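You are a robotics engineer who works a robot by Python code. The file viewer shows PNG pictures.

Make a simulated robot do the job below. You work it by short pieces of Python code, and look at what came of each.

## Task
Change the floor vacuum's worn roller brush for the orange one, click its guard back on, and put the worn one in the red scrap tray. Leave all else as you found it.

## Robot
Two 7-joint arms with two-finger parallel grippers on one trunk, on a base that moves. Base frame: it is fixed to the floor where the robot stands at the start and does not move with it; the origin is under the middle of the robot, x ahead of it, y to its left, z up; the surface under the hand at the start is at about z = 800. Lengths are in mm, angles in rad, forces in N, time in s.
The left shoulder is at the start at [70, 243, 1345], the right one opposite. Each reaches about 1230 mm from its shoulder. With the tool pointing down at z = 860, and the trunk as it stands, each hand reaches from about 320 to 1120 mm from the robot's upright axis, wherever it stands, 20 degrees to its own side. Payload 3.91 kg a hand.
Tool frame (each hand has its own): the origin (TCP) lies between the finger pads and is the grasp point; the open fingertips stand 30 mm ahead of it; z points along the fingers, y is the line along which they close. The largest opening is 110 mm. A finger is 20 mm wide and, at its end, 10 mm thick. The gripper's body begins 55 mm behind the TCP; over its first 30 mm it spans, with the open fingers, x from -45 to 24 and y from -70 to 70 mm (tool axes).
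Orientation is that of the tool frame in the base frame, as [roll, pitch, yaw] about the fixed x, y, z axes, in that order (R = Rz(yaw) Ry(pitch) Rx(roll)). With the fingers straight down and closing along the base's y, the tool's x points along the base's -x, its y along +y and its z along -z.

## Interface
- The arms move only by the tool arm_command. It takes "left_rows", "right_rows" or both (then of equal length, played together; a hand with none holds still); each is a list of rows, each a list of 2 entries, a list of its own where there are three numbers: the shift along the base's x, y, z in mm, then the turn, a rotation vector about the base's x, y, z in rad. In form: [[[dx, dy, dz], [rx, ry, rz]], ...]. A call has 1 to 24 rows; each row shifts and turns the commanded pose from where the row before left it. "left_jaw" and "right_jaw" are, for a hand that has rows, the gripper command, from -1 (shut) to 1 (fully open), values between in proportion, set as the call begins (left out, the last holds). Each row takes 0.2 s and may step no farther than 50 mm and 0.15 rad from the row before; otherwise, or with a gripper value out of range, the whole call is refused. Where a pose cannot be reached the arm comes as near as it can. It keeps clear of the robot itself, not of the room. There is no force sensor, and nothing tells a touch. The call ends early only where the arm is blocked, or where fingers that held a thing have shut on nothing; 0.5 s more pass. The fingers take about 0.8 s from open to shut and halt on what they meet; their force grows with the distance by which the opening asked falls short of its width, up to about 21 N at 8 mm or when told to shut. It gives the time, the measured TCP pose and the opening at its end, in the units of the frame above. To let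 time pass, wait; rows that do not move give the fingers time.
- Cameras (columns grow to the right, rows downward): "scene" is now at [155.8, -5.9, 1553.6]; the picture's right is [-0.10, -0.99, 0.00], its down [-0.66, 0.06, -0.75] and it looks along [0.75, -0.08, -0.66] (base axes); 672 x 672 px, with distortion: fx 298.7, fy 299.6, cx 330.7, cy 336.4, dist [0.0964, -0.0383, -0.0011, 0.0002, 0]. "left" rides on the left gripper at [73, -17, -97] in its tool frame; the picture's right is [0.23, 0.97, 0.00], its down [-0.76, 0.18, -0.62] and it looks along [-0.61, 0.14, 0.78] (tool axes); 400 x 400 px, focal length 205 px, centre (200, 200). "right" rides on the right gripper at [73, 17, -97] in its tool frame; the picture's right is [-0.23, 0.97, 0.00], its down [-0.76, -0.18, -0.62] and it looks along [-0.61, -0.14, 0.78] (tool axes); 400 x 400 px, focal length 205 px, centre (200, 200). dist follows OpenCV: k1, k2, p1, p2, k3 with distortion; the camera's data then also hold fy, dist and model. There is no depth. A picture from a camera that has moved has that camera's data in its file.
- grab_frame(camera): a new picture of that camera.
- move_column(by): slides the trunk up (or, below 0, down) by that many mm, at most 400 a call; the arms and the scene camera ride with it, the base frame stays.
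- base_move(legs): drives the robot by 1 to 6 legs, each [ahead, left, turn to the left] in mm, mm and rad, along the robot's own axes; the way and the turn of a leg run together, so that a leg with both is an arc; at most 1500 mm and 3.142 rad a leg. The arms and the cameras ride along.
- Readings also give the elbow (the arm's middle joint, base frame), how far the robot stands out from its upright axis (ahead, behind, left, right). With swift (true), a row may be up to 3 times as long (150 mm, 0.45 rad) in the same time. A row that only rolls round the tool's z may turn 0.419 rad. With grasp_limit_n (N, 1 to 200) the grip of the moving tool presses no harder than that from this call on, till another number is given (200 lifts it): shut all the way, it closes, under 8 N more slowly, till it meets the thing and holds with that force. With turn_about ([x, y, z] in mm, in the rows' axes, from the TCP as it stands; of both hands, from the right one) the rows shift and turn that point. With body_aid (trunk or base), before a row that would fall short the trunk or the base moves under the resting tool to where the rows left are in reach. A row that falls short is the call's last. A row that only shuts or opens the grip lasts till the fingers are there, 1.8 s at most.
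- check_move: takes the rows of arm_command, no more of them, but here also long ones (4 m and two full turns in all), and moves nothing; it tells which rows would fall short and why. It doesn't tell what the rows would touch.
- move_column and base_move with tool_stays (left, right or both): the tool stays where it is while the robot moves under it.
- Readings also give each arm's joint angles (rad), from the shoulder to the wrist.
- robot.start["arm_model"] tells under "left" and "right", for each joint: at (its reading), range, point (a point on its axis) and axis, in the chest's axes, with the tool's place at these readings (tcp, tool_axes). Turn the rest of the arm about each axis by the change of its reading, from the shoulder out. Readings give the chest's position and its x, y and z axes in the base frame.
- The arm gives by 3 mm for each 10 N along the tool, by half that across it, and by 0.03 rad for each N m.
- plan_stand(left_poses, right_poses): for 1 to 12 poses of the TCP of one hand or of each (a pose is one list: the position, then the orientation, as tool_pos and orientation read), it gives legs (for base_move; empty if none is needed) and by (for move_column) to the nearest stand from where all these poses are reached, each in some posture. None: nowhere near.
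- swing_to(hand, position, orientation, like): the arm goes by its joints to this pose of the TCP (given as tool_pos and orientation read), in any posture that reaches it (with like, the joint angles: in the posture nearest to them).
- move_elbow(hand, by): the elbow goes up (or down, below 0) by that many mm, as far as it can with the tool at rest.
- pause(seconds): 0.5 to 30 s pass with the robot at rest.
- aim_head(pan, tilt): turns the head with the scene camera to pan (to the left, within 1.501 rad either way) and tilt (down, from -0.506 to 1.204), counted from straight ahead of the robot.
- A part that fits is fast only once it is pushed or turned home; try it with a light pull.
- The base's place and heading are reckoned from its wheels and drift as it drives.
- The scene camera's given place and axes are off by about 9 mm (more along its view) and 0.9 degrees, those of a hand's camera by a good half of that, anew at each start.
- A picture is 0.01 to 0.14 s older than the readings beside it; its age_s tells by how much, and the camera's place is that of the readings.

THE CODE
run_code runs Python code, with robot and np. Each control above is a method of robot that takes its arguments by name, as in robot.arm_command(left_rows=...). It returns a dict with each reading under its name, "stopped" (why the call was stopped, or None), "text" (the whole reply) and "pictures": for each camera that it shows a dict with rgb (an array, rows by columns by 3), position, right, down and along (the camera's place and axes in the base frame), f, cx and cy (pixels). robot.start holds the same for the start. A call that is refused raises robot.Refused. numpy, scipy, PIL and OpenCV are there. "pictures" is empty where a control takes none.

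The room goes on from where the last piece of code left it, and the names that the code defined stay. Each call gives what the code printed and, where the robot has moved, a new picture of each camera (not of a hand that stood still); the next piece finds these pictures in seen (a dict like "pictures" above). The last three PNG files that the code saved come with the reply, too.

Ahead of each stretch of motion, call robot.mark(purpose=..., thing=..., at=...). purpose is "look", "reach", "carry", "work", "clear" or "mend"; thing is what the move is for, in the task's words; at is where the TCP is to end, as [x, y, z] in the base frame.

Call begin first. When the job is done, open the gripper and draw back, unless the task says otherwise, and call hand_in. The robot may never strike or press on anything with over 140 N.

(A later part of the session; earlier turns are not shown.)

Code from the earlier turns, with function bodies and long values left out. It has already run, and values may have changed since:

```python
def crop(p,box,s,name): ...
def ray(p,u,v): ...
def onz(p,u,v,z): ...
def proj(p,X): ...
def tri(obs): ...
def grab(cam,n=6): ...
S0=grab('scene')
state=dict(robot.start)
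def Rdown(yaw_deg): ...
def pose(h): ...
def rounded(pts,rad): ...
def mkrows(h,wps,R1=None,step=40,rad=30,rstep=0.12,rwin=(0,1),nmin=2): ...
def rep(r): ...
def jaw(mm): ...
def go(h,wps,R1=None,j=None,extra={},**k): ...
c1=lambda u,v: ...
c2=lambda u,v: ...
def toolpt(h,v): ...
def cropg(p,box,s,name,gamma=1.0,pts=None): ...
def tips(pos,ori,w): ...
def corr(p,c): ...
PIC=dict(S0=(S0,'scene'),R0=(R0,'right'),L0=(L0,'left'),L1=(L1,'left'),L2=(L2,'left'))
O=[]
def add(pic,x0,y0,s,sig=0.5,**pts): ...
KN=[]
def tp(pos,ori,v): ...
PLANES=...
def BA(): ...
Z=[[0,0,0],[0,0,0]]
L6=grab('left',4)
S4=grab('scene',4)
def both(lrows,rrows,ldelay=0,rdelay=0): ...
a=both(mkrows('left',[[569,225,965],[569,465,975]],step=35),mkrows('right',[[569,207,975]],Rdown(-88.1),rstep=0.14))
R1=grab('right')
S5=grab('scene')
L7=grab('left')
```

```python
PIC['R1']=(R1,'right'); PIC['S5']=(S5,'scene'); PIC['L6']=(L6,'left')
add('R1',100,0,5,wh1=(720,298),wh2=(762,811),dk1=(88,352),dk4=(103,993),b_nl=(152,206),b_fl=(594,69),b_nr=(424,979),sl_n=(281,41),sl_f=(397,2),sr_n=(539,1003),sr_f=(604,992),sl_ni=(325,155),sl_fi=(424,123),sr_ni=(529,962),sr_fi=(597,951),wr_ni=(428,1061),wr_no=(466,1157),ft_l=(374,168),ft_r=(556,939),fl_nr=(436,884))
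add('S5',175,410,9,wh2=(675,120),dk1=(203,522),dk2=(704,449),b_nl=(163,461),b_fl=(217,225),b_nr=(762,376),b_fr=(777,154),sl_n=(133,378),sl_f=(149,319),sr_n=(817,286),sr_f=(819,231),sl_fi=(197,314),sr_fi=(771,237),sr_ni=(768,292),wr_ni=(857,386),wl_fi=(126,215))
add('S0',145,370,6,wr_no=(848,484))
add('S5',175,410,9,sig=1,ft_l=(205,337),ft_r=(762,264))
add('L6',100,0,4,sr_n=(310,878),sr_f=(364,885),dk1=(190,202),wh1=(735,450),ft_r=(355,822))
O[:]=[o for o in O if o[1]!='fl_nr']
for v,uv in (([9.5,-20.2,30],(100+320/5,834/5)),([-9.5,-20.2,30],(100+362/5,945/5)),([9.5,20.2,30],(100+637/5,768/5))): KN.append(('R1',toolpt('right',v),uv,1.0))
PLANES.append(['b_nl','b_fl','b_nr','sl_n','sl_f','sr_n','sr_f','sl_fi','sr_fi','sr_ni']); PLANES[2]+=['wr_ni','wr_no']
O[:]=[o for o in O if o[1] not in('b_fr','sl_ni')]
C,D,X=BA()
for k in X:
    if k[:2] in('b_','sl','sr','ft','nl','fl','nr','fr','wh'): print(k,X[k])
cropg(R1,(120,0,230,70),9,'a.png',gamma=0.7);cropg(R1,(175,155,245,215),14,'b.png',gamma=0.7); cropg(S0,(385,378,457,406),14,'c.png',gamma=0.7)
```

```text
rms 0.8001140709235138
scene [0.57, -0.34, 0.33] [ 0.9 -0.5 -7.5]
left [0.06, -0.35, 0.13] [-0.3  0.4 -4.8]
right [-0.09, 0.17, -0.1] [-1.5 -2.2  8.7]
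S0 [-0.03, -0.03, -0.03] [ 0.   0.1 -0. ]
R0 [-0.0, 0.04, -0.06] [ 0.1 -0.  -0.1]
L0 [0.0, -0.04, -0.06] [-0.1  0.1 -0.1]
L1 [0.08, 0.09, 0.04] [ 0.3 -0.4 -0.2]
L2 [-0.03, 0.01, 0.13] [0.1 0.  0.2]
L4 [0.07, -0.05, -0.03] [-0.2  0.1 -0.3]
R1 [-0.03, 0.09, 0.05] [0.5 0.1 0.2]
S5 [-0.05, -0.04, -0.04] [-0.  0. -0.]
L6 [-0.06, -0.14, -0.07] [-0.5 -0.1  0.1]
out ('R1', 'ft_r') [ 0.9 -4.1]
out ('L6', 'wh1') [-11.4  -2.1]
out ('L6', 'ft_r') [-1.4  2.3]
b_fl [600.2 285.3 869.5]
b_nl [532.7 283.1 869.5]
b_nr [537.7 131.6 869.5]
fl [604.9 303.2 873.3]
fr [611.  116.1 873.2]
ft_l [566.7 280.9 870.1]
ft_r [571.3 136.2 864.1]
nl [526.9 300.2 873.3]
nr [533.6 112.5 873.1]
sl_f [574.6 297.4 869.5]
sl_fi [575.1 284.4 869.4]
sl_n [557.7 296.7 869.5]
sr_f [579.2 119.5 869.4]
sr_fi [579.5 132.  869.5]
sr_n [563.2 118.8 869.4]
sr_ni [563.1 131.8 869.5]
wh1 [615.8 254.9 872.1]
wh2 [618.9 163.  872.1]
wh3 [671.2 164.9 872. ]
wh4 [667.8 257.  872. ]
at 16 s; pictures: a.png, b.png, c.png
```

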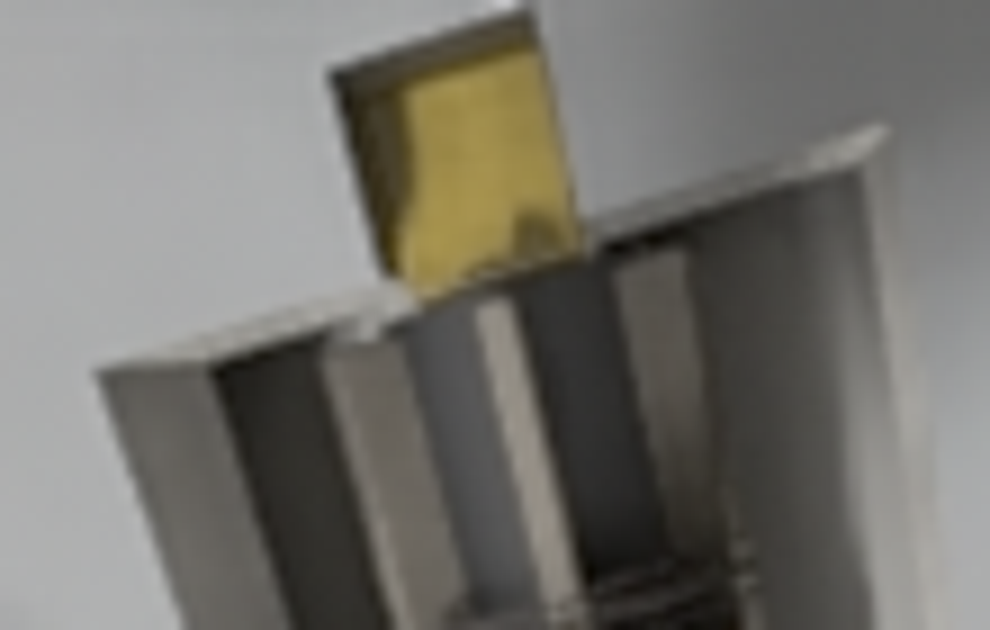

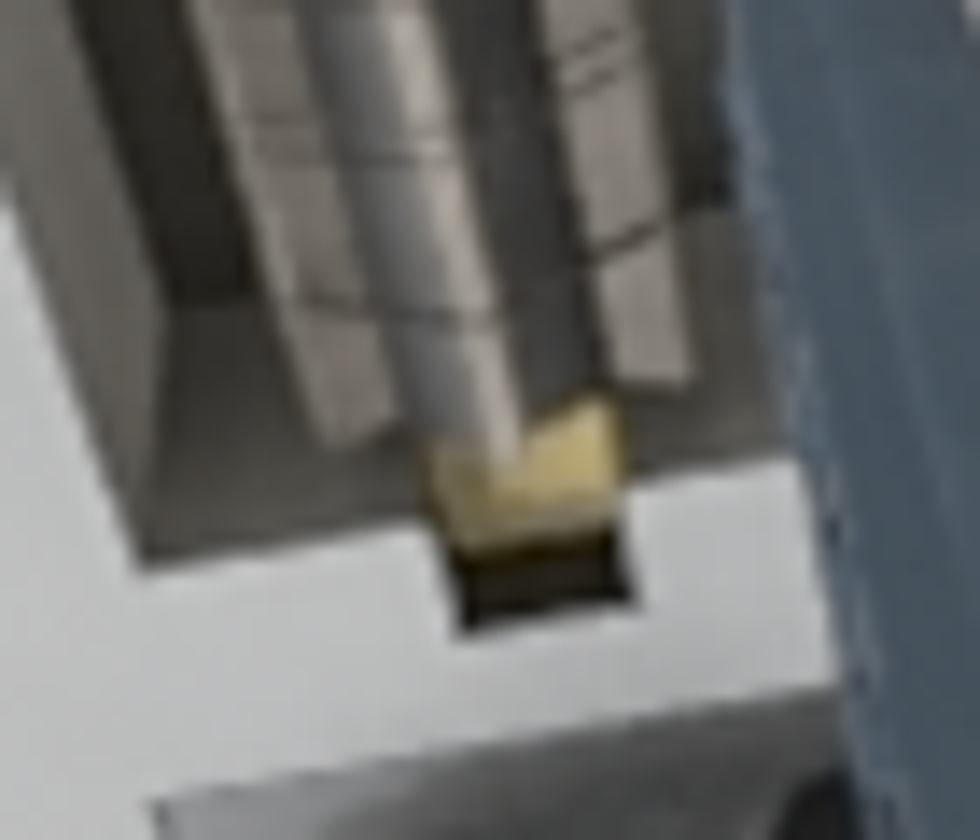

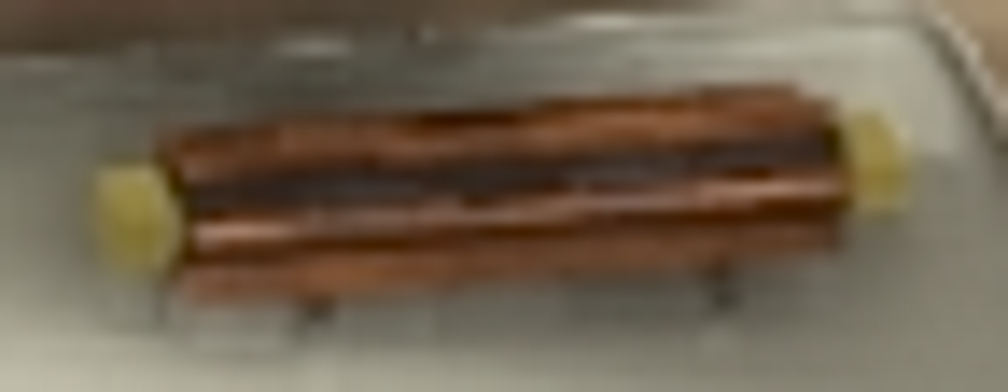

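```python
O[:]=[o for o in O if o[1]!='ft_r' and (o[0],o[1])!=('L6','wh1')]
C,D,X=BA()
for k in X:
    if k[:2] in('b_','sl','sr','ft','nl','fl','nr','fr','ch','tr'): print(k,X[k])
def Q(k): return corr(corr(PIC[k][0],C[PIC[k][1]]),D[k])
def onplane(p,u,v,pt,n):
    o,d=ray(p,u,v); return o+d*((np.array(pt)-o)@n)/(d@n)
q=corr(R1,C['right']); p,R=pose('right')
for u,v in [(637,768),(700,757),(725,785),(750,864),(795,866),(830,950),(880,1050),(925,1180),(320,834),(275,838),(250,860),(213,960),(168,985),(125,1080),(60,1235)]:
    print((u,v),R.inv().apply(onplane(q,100+u/5,v/5,toolpt('right',[9.5,0,0]),R.apply([1,0,0]))-p))
q=Q('R1')
ax=np.array([-np.sin(.031),np.cos(.031),0]); cen=np.array([568.7,208.1,0])
for n,(u,v) in dict(near=(325,450),far=(692,385),top=(505,470),floor=(165,305),nearroot=(397,420),farroot=(612,378)).items(): print(n,onplane(q,175+u/14,155+v/14,cen-(76 if n=='floor' else 74)*ax,ax))
for z in (855,860,865):
  print(z,[onz(q,120+u/9,v/9,z) for u,v in [(322,350),(686,245),(493,302),(403,340),(612,268)]])
  print(z,[onz(q,120+u/9,v/9,z) for u,v in [(360,103),(533,45),(420,303),(582,255)]])
```

```text
rms 0.4988647917652121
scene [0.58, -0.34, 0.32] [ 0.9 -0.5 -7.6]
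left [0.16, -0.35, 0.14] [-0.3  0.7 -4.7]
right [-0.17, 0.2, -0.11] [-1.6 -2.4  8.7]
S0 [-0.04, -0.03, -0.03] [ 0.   0.1 -0. ]
R0 [0.0, 0.04, -0.06] [ 0.1 -0.  -0.1]
L0 [0.0, -0.04, -0.06] [-0.1  0.1 -0.1]
L1 [0.07, 0.08, 0.02] [ 0.3 -0.4 -0.2]
L2 [-0.03, -0.0, 0.11] [ 0.1 -0.1  0.3]
L4 [0.08, -0.06, -0.04] [-0.3  0.  -0.2]
R1 [-0.04, 0.09, 0.04] [0.4 0.1 0.2]
S5 [-0.04, -0.05, -0.04] [-0.  0. -0.]
L6 [-0.04, -0.06, -0.01] [-0.2  0.1 -0.2]
b_fl [600.1 285.3 869.7]
b_nl [532.7 282.9 869.7]
b_nr [537.6 131.5 869.7]
ch1 [ 695.4 -293.   800.6]
ch2 [ 697.5 -385.4  797.9]
fl [604.9 303.2 873.1]
fr [611.  116.1 873. ]
ft_l [566.6 280.8 870.3]
nl [526.9 300.1 873. ]
nr [533.5 112.5 872.9]
sl_f [574.5 297.2 869.7]
sl_fi [575.  284.3 869.7]
sl_n [557.6 296.6 869.7]
sr_f [579.4 119.6 869.6]
sr_fi [579.4 132.  869.7]
sr_n [563.5 118.9 869.7]
sr_ni [563.1 131.8 869.7]
trc [ 802.9 -502.2  838.8]
(637, 768) [ 9.5 21.5 30.6]
(700, 757) [ 9.5 29.3 30. ]
(725, 785) [ 9.5 30.9 21.8]
(750, 864) [ 9.5 30.5  4.1]
(795, 866) [ 9.5 34.7  2.2]
(830, 950) [  9.5  34.5 -12.4]
(880, 1050) [  9.5  35.  -26.3]
(925, 1180) [  9.5  34.3 -39.8]
(320, 834) [  9.5 -20.5  30.7]
(275, 838) [  9.5 -27.   32.3]
(250, 860) [  9.5 -29.6  27.6]
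(213, 960) [  9.5 -29.7   5.7]
(168, 985) [  9.5 -34.3   2.5]
(125, 1080) [  9.5 -34.8 -12.9]
(60, 1235) [  9.5 -35.  -32.2]
near [554.3 133.6 859.1]
far [586.8 134.6 859.7]
top [570.1 134.1 867. ]
floor [537.6 131.1 826.6]
nearroot [560.8 133.8 856.6]
farroot [580.1 134.4 856.4]
855 [array([549.3, 280.8, 855. ]), array([582.8, 281.6, 855. ]), array([565.2, 281.1, 855. ]), array([556.6, 280.1, 855. ]), array([576.1, 281.3, 855. ])]
855 [array([557.8, 295.8, 855. ]), array([572.9, 296.4, 855. ]), array([558.9, 282.3, 855. ]), array([573.7, 282.7, 855. ])]
860 [array([550.1, 280.7, 860. ]), array([582.8, 281.5, 860. ]), array([565.7, 281. , 860. ]), array([557.3, 280. , 860. ]), array([576.3, 281.2, 860. ])]
860 [array([558.4, 295.3, 860. ]), array([573.2, 296. , 860. ]), array([559.5, 282.2, 860. ]), array([574. , 282.5, 860. ])]
865 [array([551. , 280.7, 865. ]), array([582.8, 281.3, 865. ]), array([566.1, 280.9, 865. ]), array([558., 280., 865.]), array([576.5, 281.1, 865. ])]
865 [array([559. , 294.9, 865. ]), array([573.5, 295.5, 865. ]), array([560.1, 282. , 865. ]), array([574.2, 282.4, 865. ])]
at 16 s; pictures: none, as the robot has not moved
```

```python
robot.mark(purpose='reach',thing='worn roller brush',at=[568.5,208,876])
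r=go('right',[[568.5,208,905]],Rdown(-88.2),step=25)
R2=grab('right'); cropg(R2,(80,0,300,250),4,'a.png',gamma=0.7,pts=proj(corr(R2,C['right']),[X[k] for k in ['b_nl','b_fl','b_nr','sr_n','sr_f','wh1','wh2','dk1','ft_l']]))
S6=grab('scene'); cropg(S6,(175,410,285,480),9,'b.png',gamma=0.7)
```

```text
t 16.9 stopped None
  left [568.8, 463.4, 974.4] [3.14, 0.007, 1.604] 70.0
  right [568.7, 207.2, 902.4] [3.139, -0.001, 1.601] 40.4
at 17 s; pictures: scene, right, a.png, b.png
```

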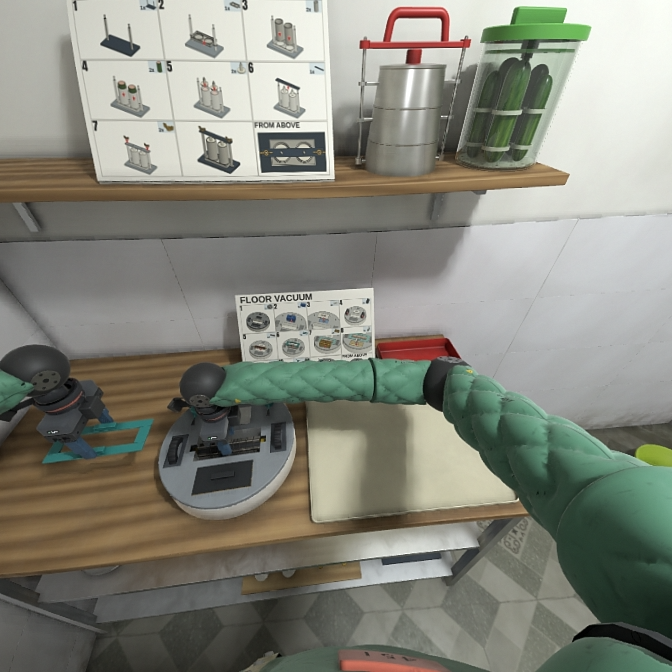

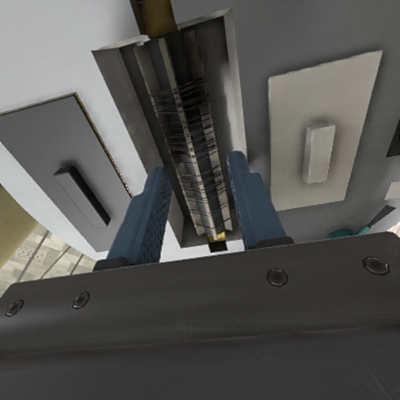

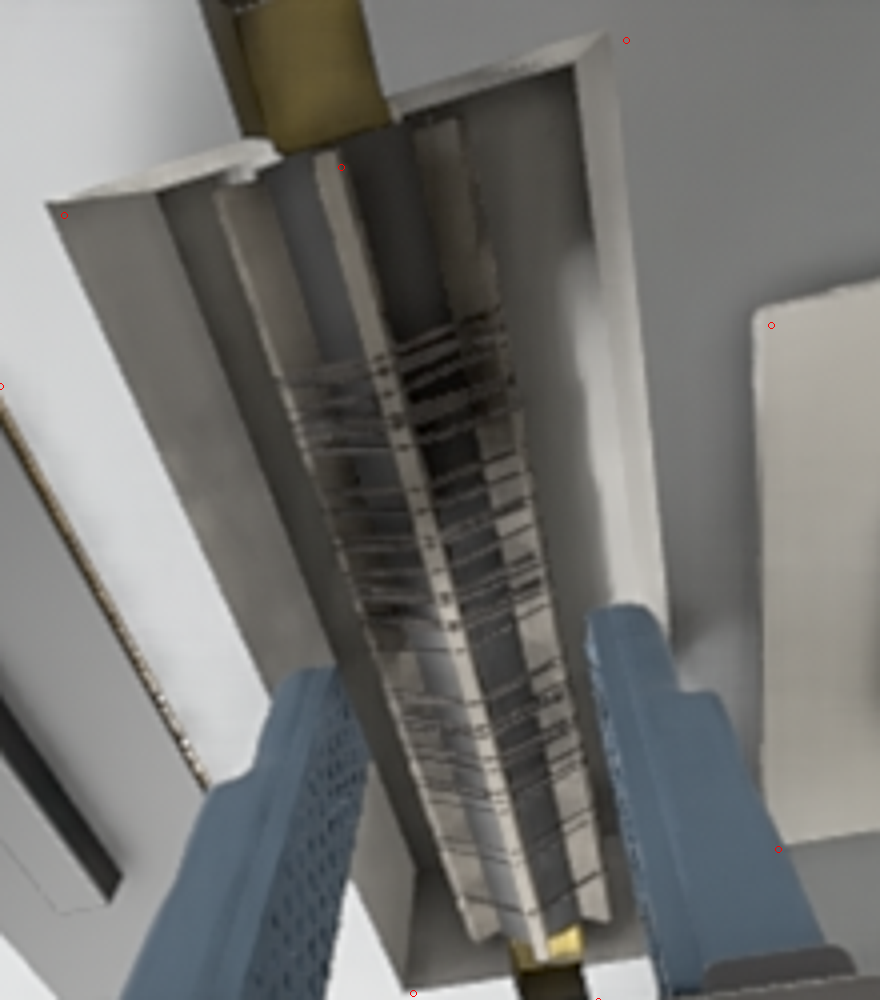

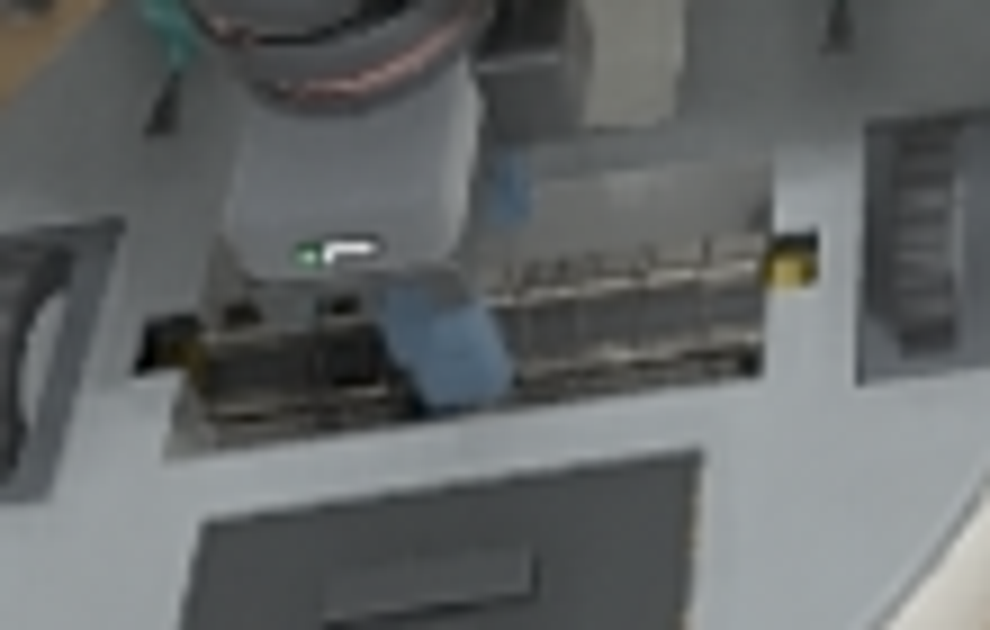

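```python
PIC['R2']=(R2,'right')
add('R2',80,0,4,b_nl=(46,203),b_fl=(613,28),b_nr=(405,992),wh1=(752,311),ft_l=(325,154),sr_ni=(511,977),sr_fi=(582,964))
add('R2',80,0,4,fin_nl=(214,187),fin_fl=(462,117),fin_nr=(473,944),fin_fr=(611,921),fin_t=(541,962),flo_nr=(417,870),flo_nl=(156,194),flo_fl=(574,65))
add('R1',120,0,9,fin_nl=(322,350),fin_fl=(686,245),flo_nl=(210,366),flo_fl=(860,165)); add('R1',175,155,14,fin_nr=(325,450),fin_fr=(692,385),fin_t=(505,470),flo_nr=(165,305))
C,D,X=BA()
for k in X:
    if k[:2] in('b_','sl','sr','ft','nl','fl','nr','fr','fi'): print(k,X[k])
q=corr(R2,C['right']); p,R=pose('right')
for u,v in [(637,768),(320,834)]: print(R.inv().apply(onplane(q,100+u/5,v/5,toolpt('right',[9.5,0,0]),R.apply([1,0,0]))-p), onz(Q('R2'),100+u/5,v/5,871.5))
print(toolpt('right',[0,0,30]))
crop(S6,(230,285,380,365),7,'c.png')
```

```text
rms 0.525271457679318
scene [0.56, -0.31, 0.33] [ 0.3 -0.6 -7.6]
left [0.15, -0.32, 0.12] [-0.5  0.4 -4.9]
right [0.04, 0.11, -0.11] [-1.2 -1.7  8.7]
S0 [-0.06, -0.05, -0.04] [-0.   0.1 -0. ]
R0 [0.01, 0.06, -0.07] [ 0.1 -0.1 -0.1]
L0 [0.0, -0.0, -0.04] [-0.1  0.  -0. ]
L1 [0.09, 0.06, 0.02] [ 0.2 -0.4 -0.2]
L2 [-0.01, -0.02, 0.1] [ 0.  -0.2  0.2]
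L4 [0.1, -0.08, -0.06] [-0.3 -0.1 -0.2]
R1 [-0.04, 0.03, 0.02] [ 0.1 -0.   0.1]
S5 [-0.05, -0.06, -0.03] [-0.  0. -0.]
L6 [-0.03, -0.08, -0.01] [-0.3  0.1 -0.2]
R2 [-0.05, 0.14, 0.04] [1.  0.5 0.2]
out ('S0', 'btipr') [ 1.3 -2. ]
b_fl [600.1 285.5 870. ]
b_nl [532.4 283.4 870. ]
b_nr [537.2 132.  870. ]
fin_fl [582.6 281.7 863.2]
fin_fr [586.5 136.  861.1]
fin_nl [549.4 281.2 857.6]
fin_nr [554.3 136.7 862.8]
fin_t [569.9 138.3 872.2]
fl [604.4 303.6 873. ]
flo_fl [600.  285.1 827.5]
flo_nl [533.6 282.7 831.5]
flo_nr [539.  136.2 834. ]
fr [610.6 116.7 873. ]
ft_l [566.4 281.3 870.3]
nl [526.5 300.5 873. ]
nr [533.2 113.  872.9]
sl_f [574.2 297.6 869.9]
sl_fi [574.8 284.7 869.9]
sl_n [557.3 297.  869.9]
sr_f [579.  120.3 869.9]
sr_fi [578.7 132.8 869.9]
sr_n [563.1 119.6 869.9]
sr_ni [562.4 132.2 870. ]
[ 9.5 20.3 35. ] [589.8 218.4 871.5]
[  9.5 -23.2  35.2] [547.7 217.3 871.5]
[568.8 207.2 872.4]
at 17 s; pictures: c.png
```

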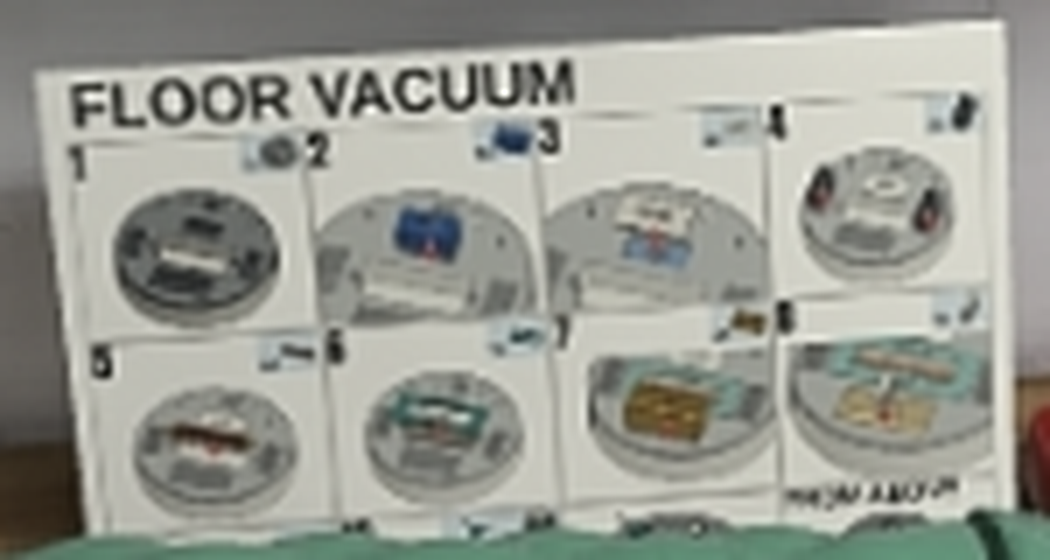

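```python
r=go('right',[[568.0,208,877.5]],step=8)
R3=grab('right',4); cropg(R3,(80,0,300,270),4,'a.png',gamma=0.7)
if r['stopped'] is None and state['right_tool_pos'][2]<880:
    r=rep(robot.arm_command(right_rows=[Z],right_jaw=-1))
    R4=grab('right'); cropg(R4,(80,0,300,270),4,'b.png',gamma=0.7)
```

```text
t 18.2 stopped None
  left [568.8, 463.4, 974.3] [3.14, 0.007, 1.604] 70.0
  right [567.5, 209.7, 878.9] [3.139, -0.001, 1.601] 40.4
t 18.8 stopped None
  left [568.8, 463.4, 974.3] [3.14, 0.007, 1.604] 70.0
  right [568.0, 209.5, 878.7] [3.137, -0.001, 1.601] 37.0
at 19 s; pictures: scene, right, a.png, b.png
```

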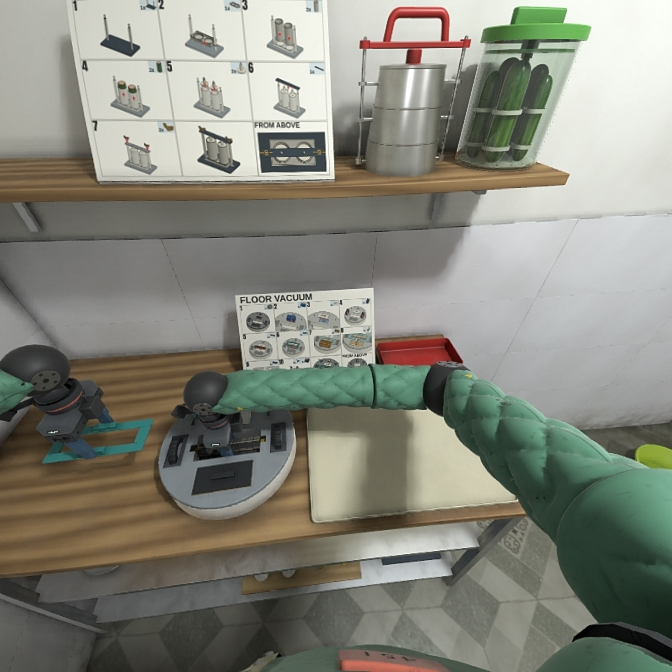

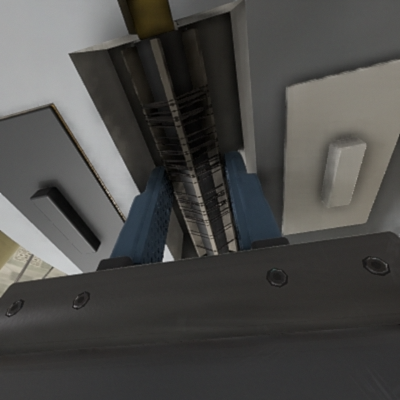

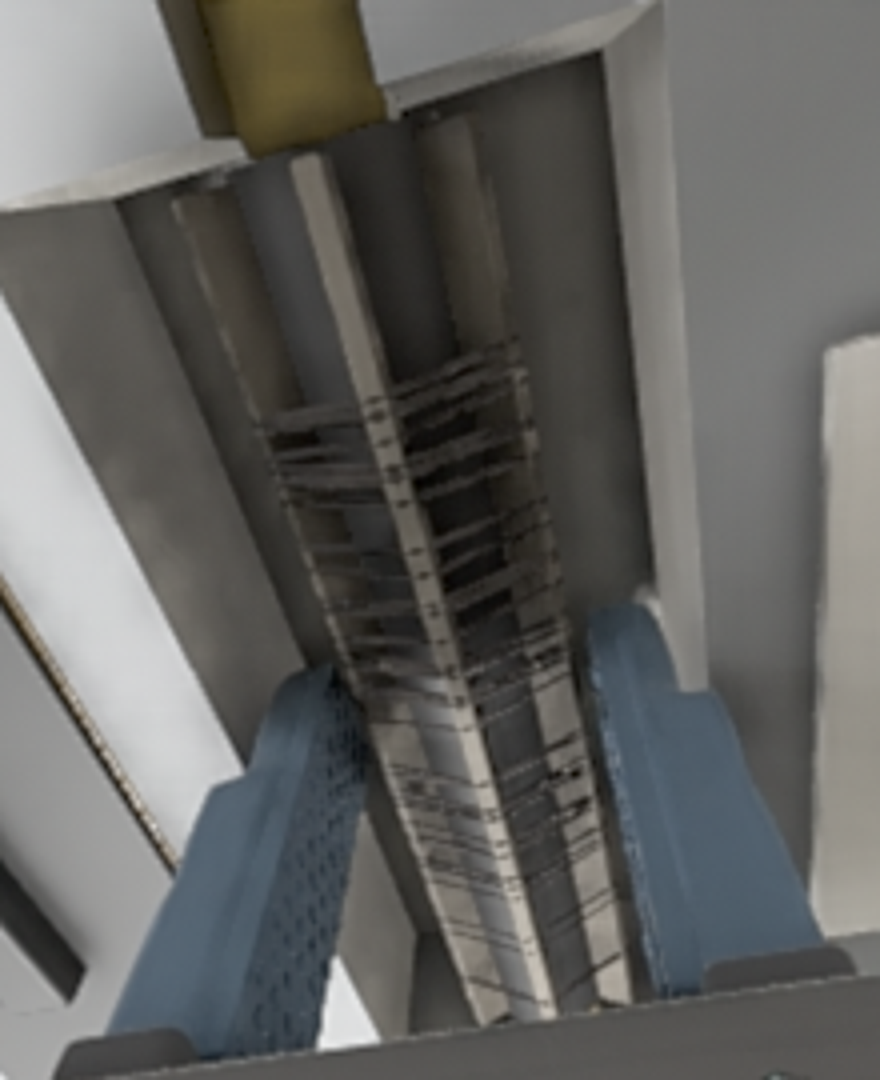

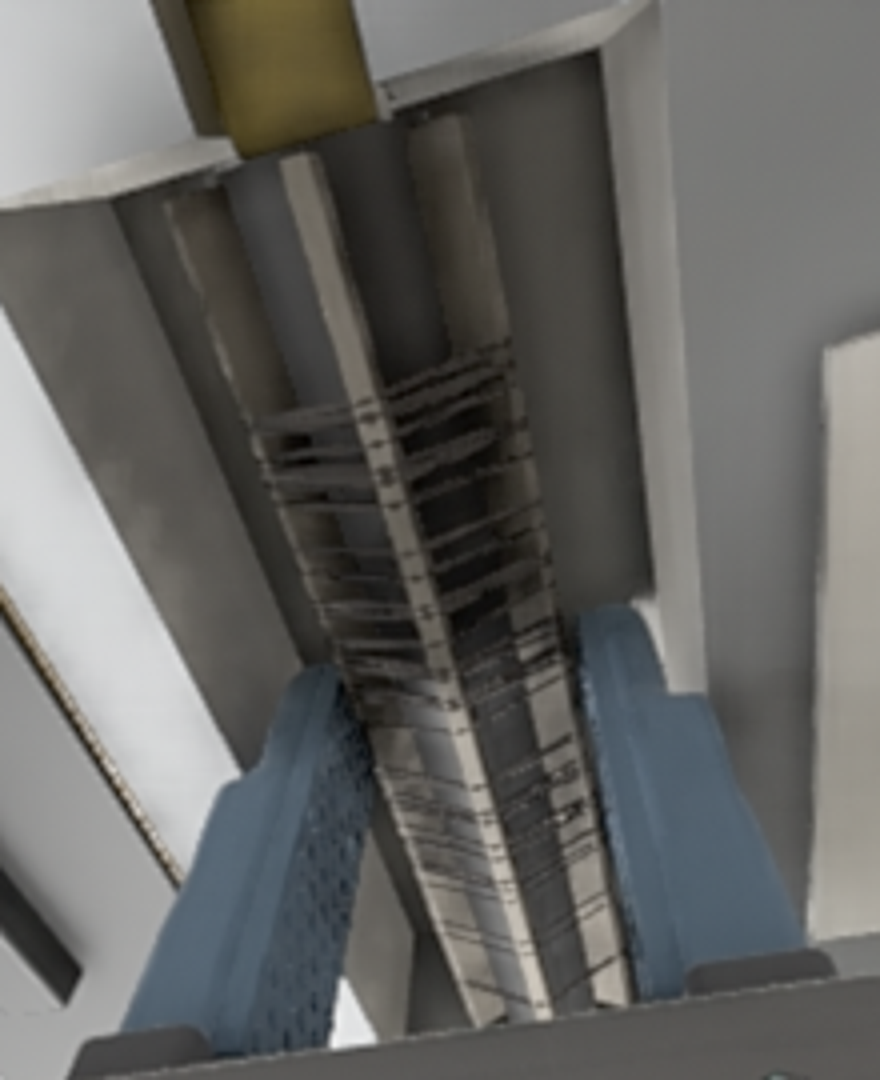

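```python
WP,WR=pose('right')
robot.mark(purpose='carry',thing='worn roller brush',at=[568,209,935])
r=rep(robot.arm_command(right_rows=[[[0,0,d],[0,0,0]] for d in (2,4,6,9,13,14,8)]))
R5=grab('right'); cropg(R5,(80,0,300,270),4,'a.png',gamma=0.7); S7=grab('scene'); cropg(S7,(165,400,295,490),8,'b.png',gamma=0.7); cropg(S7,(360,320,500,430),7,'c.png')
qs=Q('S0')
print('tray rim near',onz(qs,360+185/7,320+350/7,839),onz(qs,360+718/7,320+297/7,839))
q6=corr(S6,C['scene']); print('far',onz(q6,376,340,839),onz(q6,447,337,839))
print('brush',onz(qs,385+135/14,378+220/14,822),onz(qs,385+875/14,378+160/14,822))
print('sheet',onz(qs,375,384,800),[onz(qs,373,288,z) for z in (1000,1050,1100)], 'wall',onz(qs,150,353,800))
print('shelf',[onz(qs,565,178,z) for z in (1300,1350,1400)])
print('sheet R0',onz(Q('R0'),447/3,640/3,800))
```

```text
t 20.6 stopped None
  left [568.8, 463.4, 974.4] [3.14, 0.007, 1.604] 70.0
  right [566.6, 209.1, 938.7] [3.139, -0.001, 1.601] 37.0
tray rim near [ 792.9 -247.2  839. ] [ 802.  -501.4  839. ]
far [ 940.7 -245.7  839. ] [ 930.  -501.8  839. ]
brush [ 709.9 -254.2  822. ] [ 711.3 -418.9  822. ]
sheet [ 771.2 -208.6  800. ] [array([1031.9, -238.2, 1000. ]), array([ 953. , -217.4, 1050. ]), array([ 874.2, -196.6, 1100. ])] wall [998.3 561.2 800. ]
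shelf [array([1077.9, -786. , 1300. ]), array([ 898.8, -635.3, 1350. ]), array([ 719.8, -484.7, 1400. ])]
sheet R0 [ 785.3 -214.4  800. ]
at 21 s; pictures: scene, right, a.png, b.png, c.png
```

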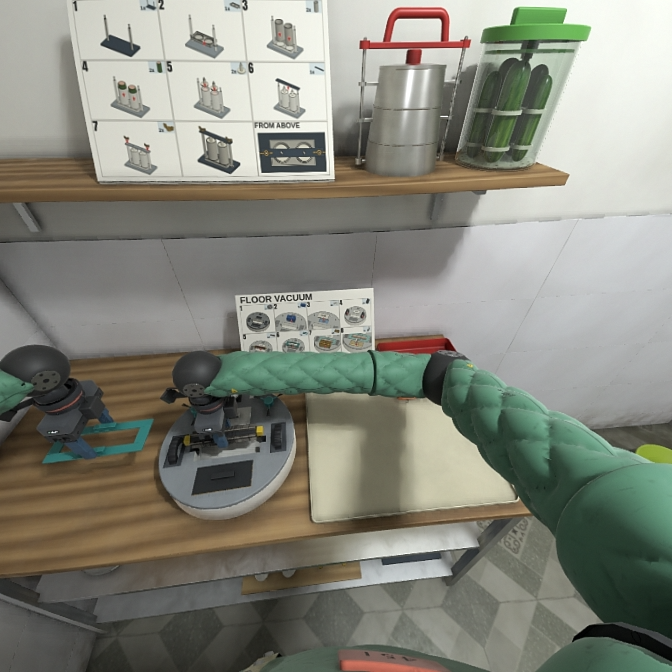

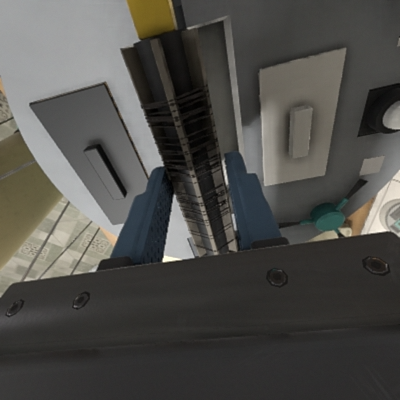

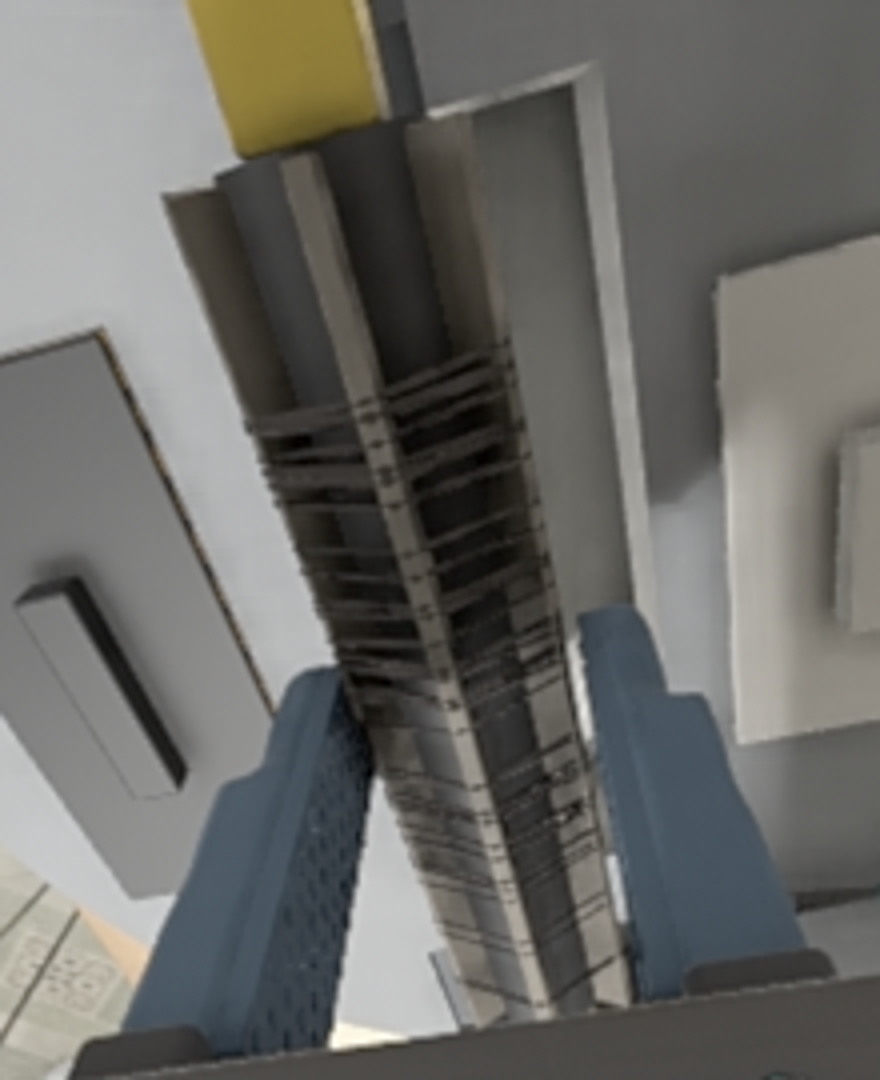

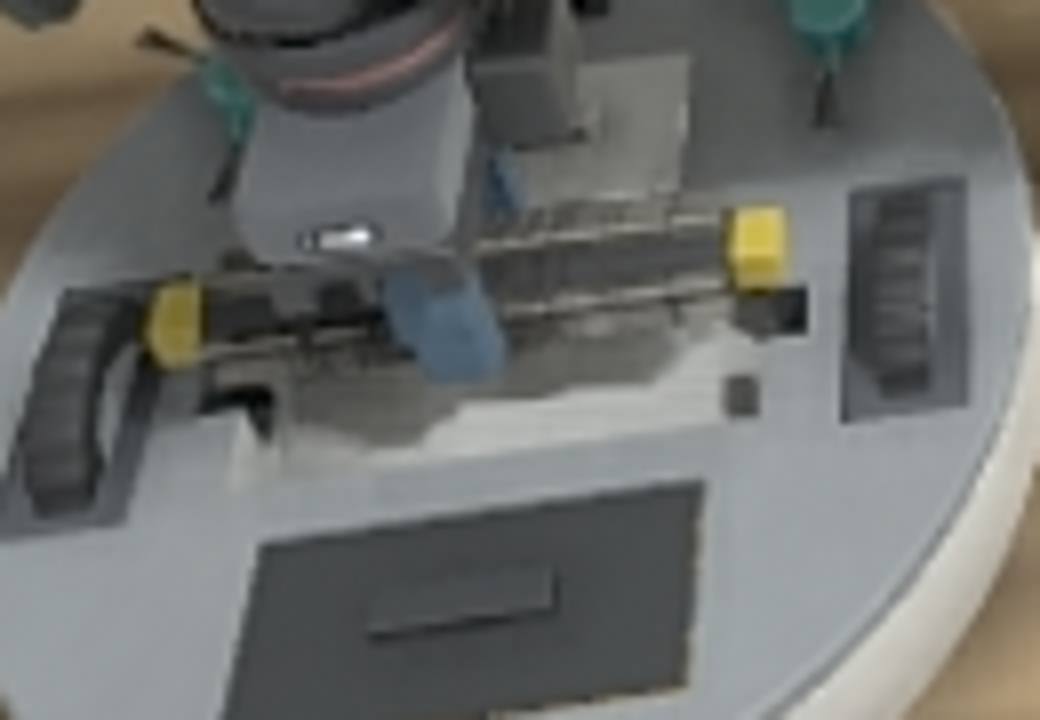

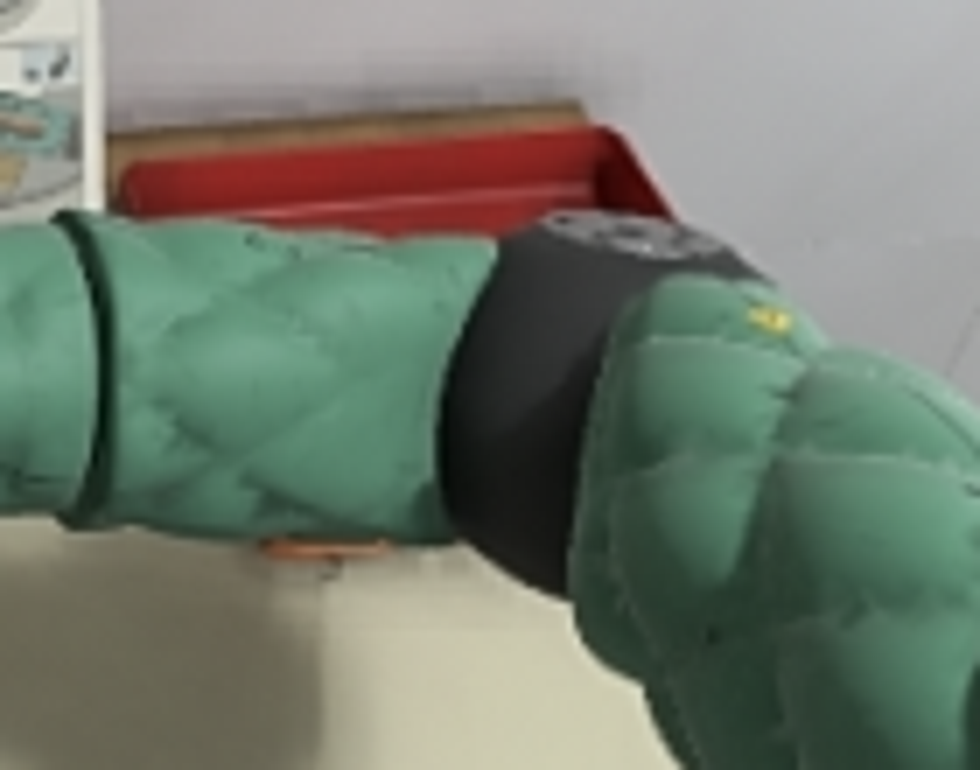

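```python
rows=mkrows('right',[[600,0,955],[740,-374,945],[862,-376,925],[862,-376,885]],Rdown(-90),step=47,rad=90)
print(len(rows),robot.check_move(right_rows=rows)['text'])
robot.mark(purpose='carry',thing='worn roller brush',at=[862,-376,850])
r=rep(robot.arm_command(right_rows=rows))
R6=grab('right'); cropg(R6,(0,0,400,290),3,'a.png',gamma=0.7); S8=grab('scene'); cropg(S8,(360,300,500,420),7,'b.png',gamma=0.8); cropg(S8,(175,410,285,480),9,'c.png',gamma=0.8)
```

```text
19 every row is in reach
t 24.9 stopped None
  left [566.4, 463.9, 973.7] [3.138, 0.009, 1.604] 70.0
  right [860.2, -378.5, 910.6] [-3.106, -0.015, 1.579] 36.5
at 26 s; pictures: scene, right, a.png, b.png, c.png
```

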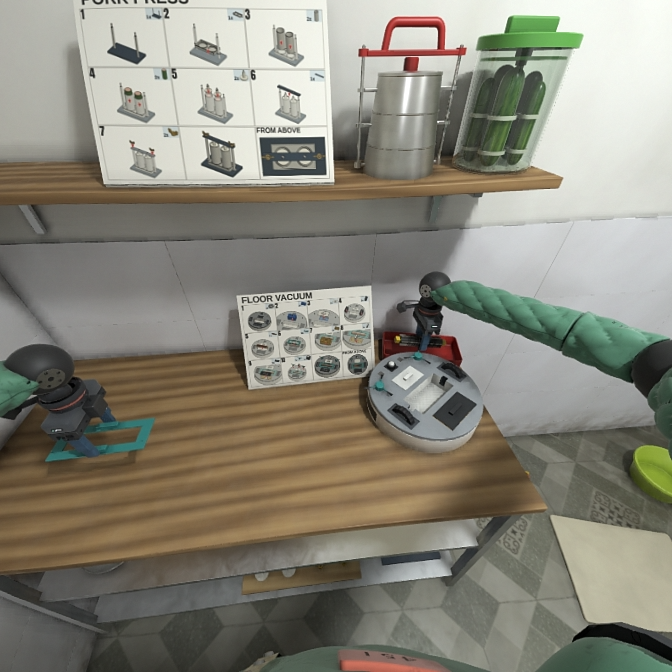

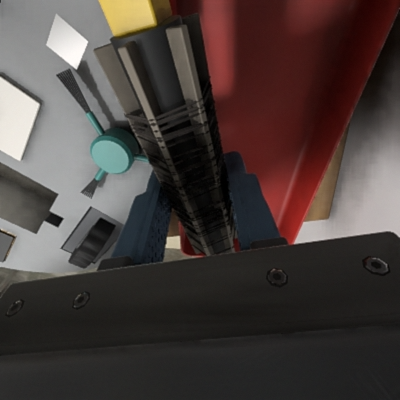

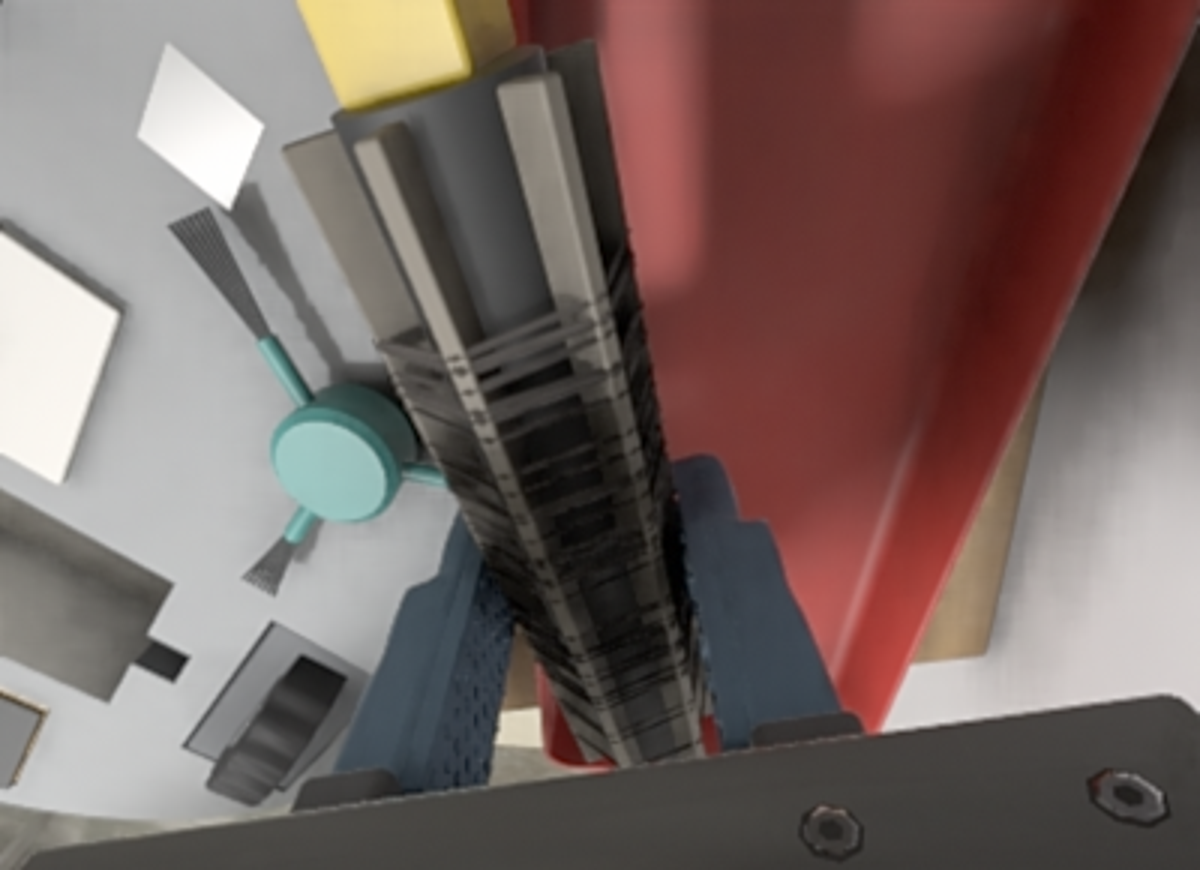

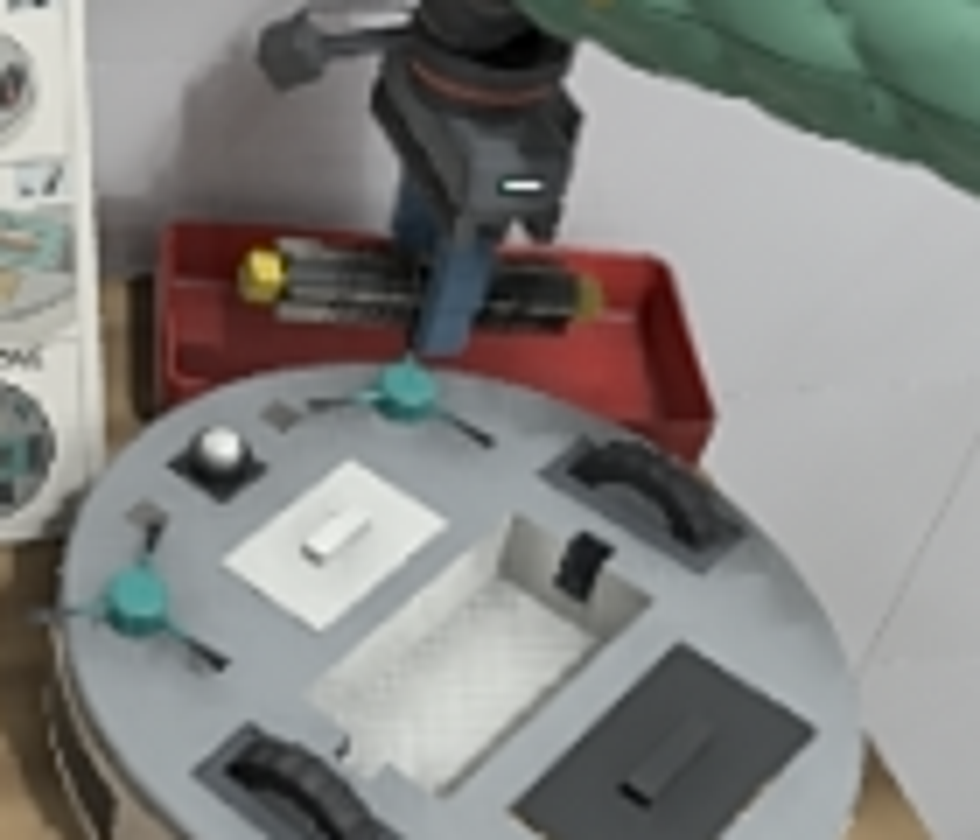

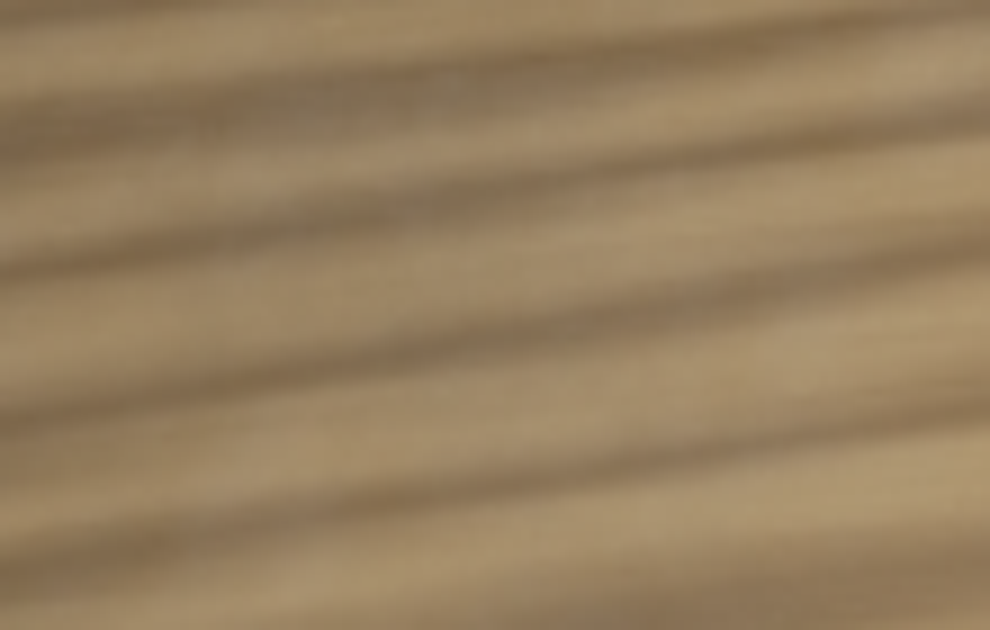

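```python
print(r['text'])
robot.mark(purpose='mend',thing='floor vacuum',at=[862,-376,950])
r=rep(robot.arm_command(right_rows=[[[0,0,d],[0,0,0]] for d in (6,10,10,12,15,12)]))
print(r['text'])
R7=grab('right'); cropg(R7,(0,0,400,290),3,'a.png',gamma=0.7); S9=grab('scene'); cropg(S9,(350,300,510,470),6,'b.png',gamma=0.8); cropg(S9,(440,400,672,672),4,'c.png',gamma=0.8)
```

```text
t: 24.9
left_tool_pos: [566.4, 463.9, 973.7]
left_orientation: [3.138, 0.009, 1.604]
left_opening: 70.0
left_joint angles: [0.449, 1.311, -0.696, 2.126, 1.25, -1.496, -0.829]
left_elbow: [165.4, 757.9, 1209.8]
right_tool_pos: [860.2, -378.5, 910.6]
right_orientation: [-3.106, -0.015, 1.579]
right_opening: 36.5
right_joint angles: [1.105, 0.817, -1.304, 1.393, -1.831, 1.456, -1.031]
right_elbow: [428.6, -610.2, 1176.6]
right joints allow a turn about the tool's z of: [4.538, -1.92]
trunk travel left (down, up): [-790.0, 150.0]
robot x, y, heading: [0.7, 1.0, -0.001]
stands out: [925.0, 270.0, 856.0, 699.0]
chest position: [0.6, 4.7, 1346.2]
chest axes: [[1.0, -0.0004, -0.0001], [0.0004, 1.0, -0.0031], [0.0001, 0.0031, 1.0]]
head pan, tilt: [-0.099, 0.716]
t 27.9 stopped None
  left [569.5, 464.0, 974.4] [-3.142, 0.007, 1.604] 70.0
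  right [861.8, -375.8, 948.0] [3.14, -0.001, 1.577] 36.0
t: 27.9
left_tool_pos: [569.5, 464.0, 974.4]
left_orientation: [-3.142, 0.007, 1.604]
left_opening: 70.0
left_joint angles: [0.442, 1.332, -0.691, 2.142, 1.258, -1.482, -0.824]
left_elbow: [160.6, 762.6, 1222.4]
right_tool_pos: [861.8, -375.8, 948.0]
right_orientation: [3.14, -0.001, 1.577]
right_opening: 36.0
right_joint angles: [1.138, 0.853, -1.292, 1.48, -1.848, 1.484, -0.977]
right_elbow: [421.1, -625.1, 1190.8]
right joints allow a turn about the tool's z of: [4.014, -1.92]
trunk travel left (down, up): [-790.0, 150.0]
robot x, y, heading: [0.9, 1.0, -0.001]
stands out: [919.0, 270.0, 856.0, 717.0]
chest position: [11.8, 1.3, 1346.2]
chest axes: [[1.0, 0.0, -0.0085], [0.0, 1.0, -0.001], [0.0085, 0.001, 1.0]]
head pan, tilt: [-0.099, 0.716]
at 28 s; pictures: scene, right, a.png, b.png, c.png
```

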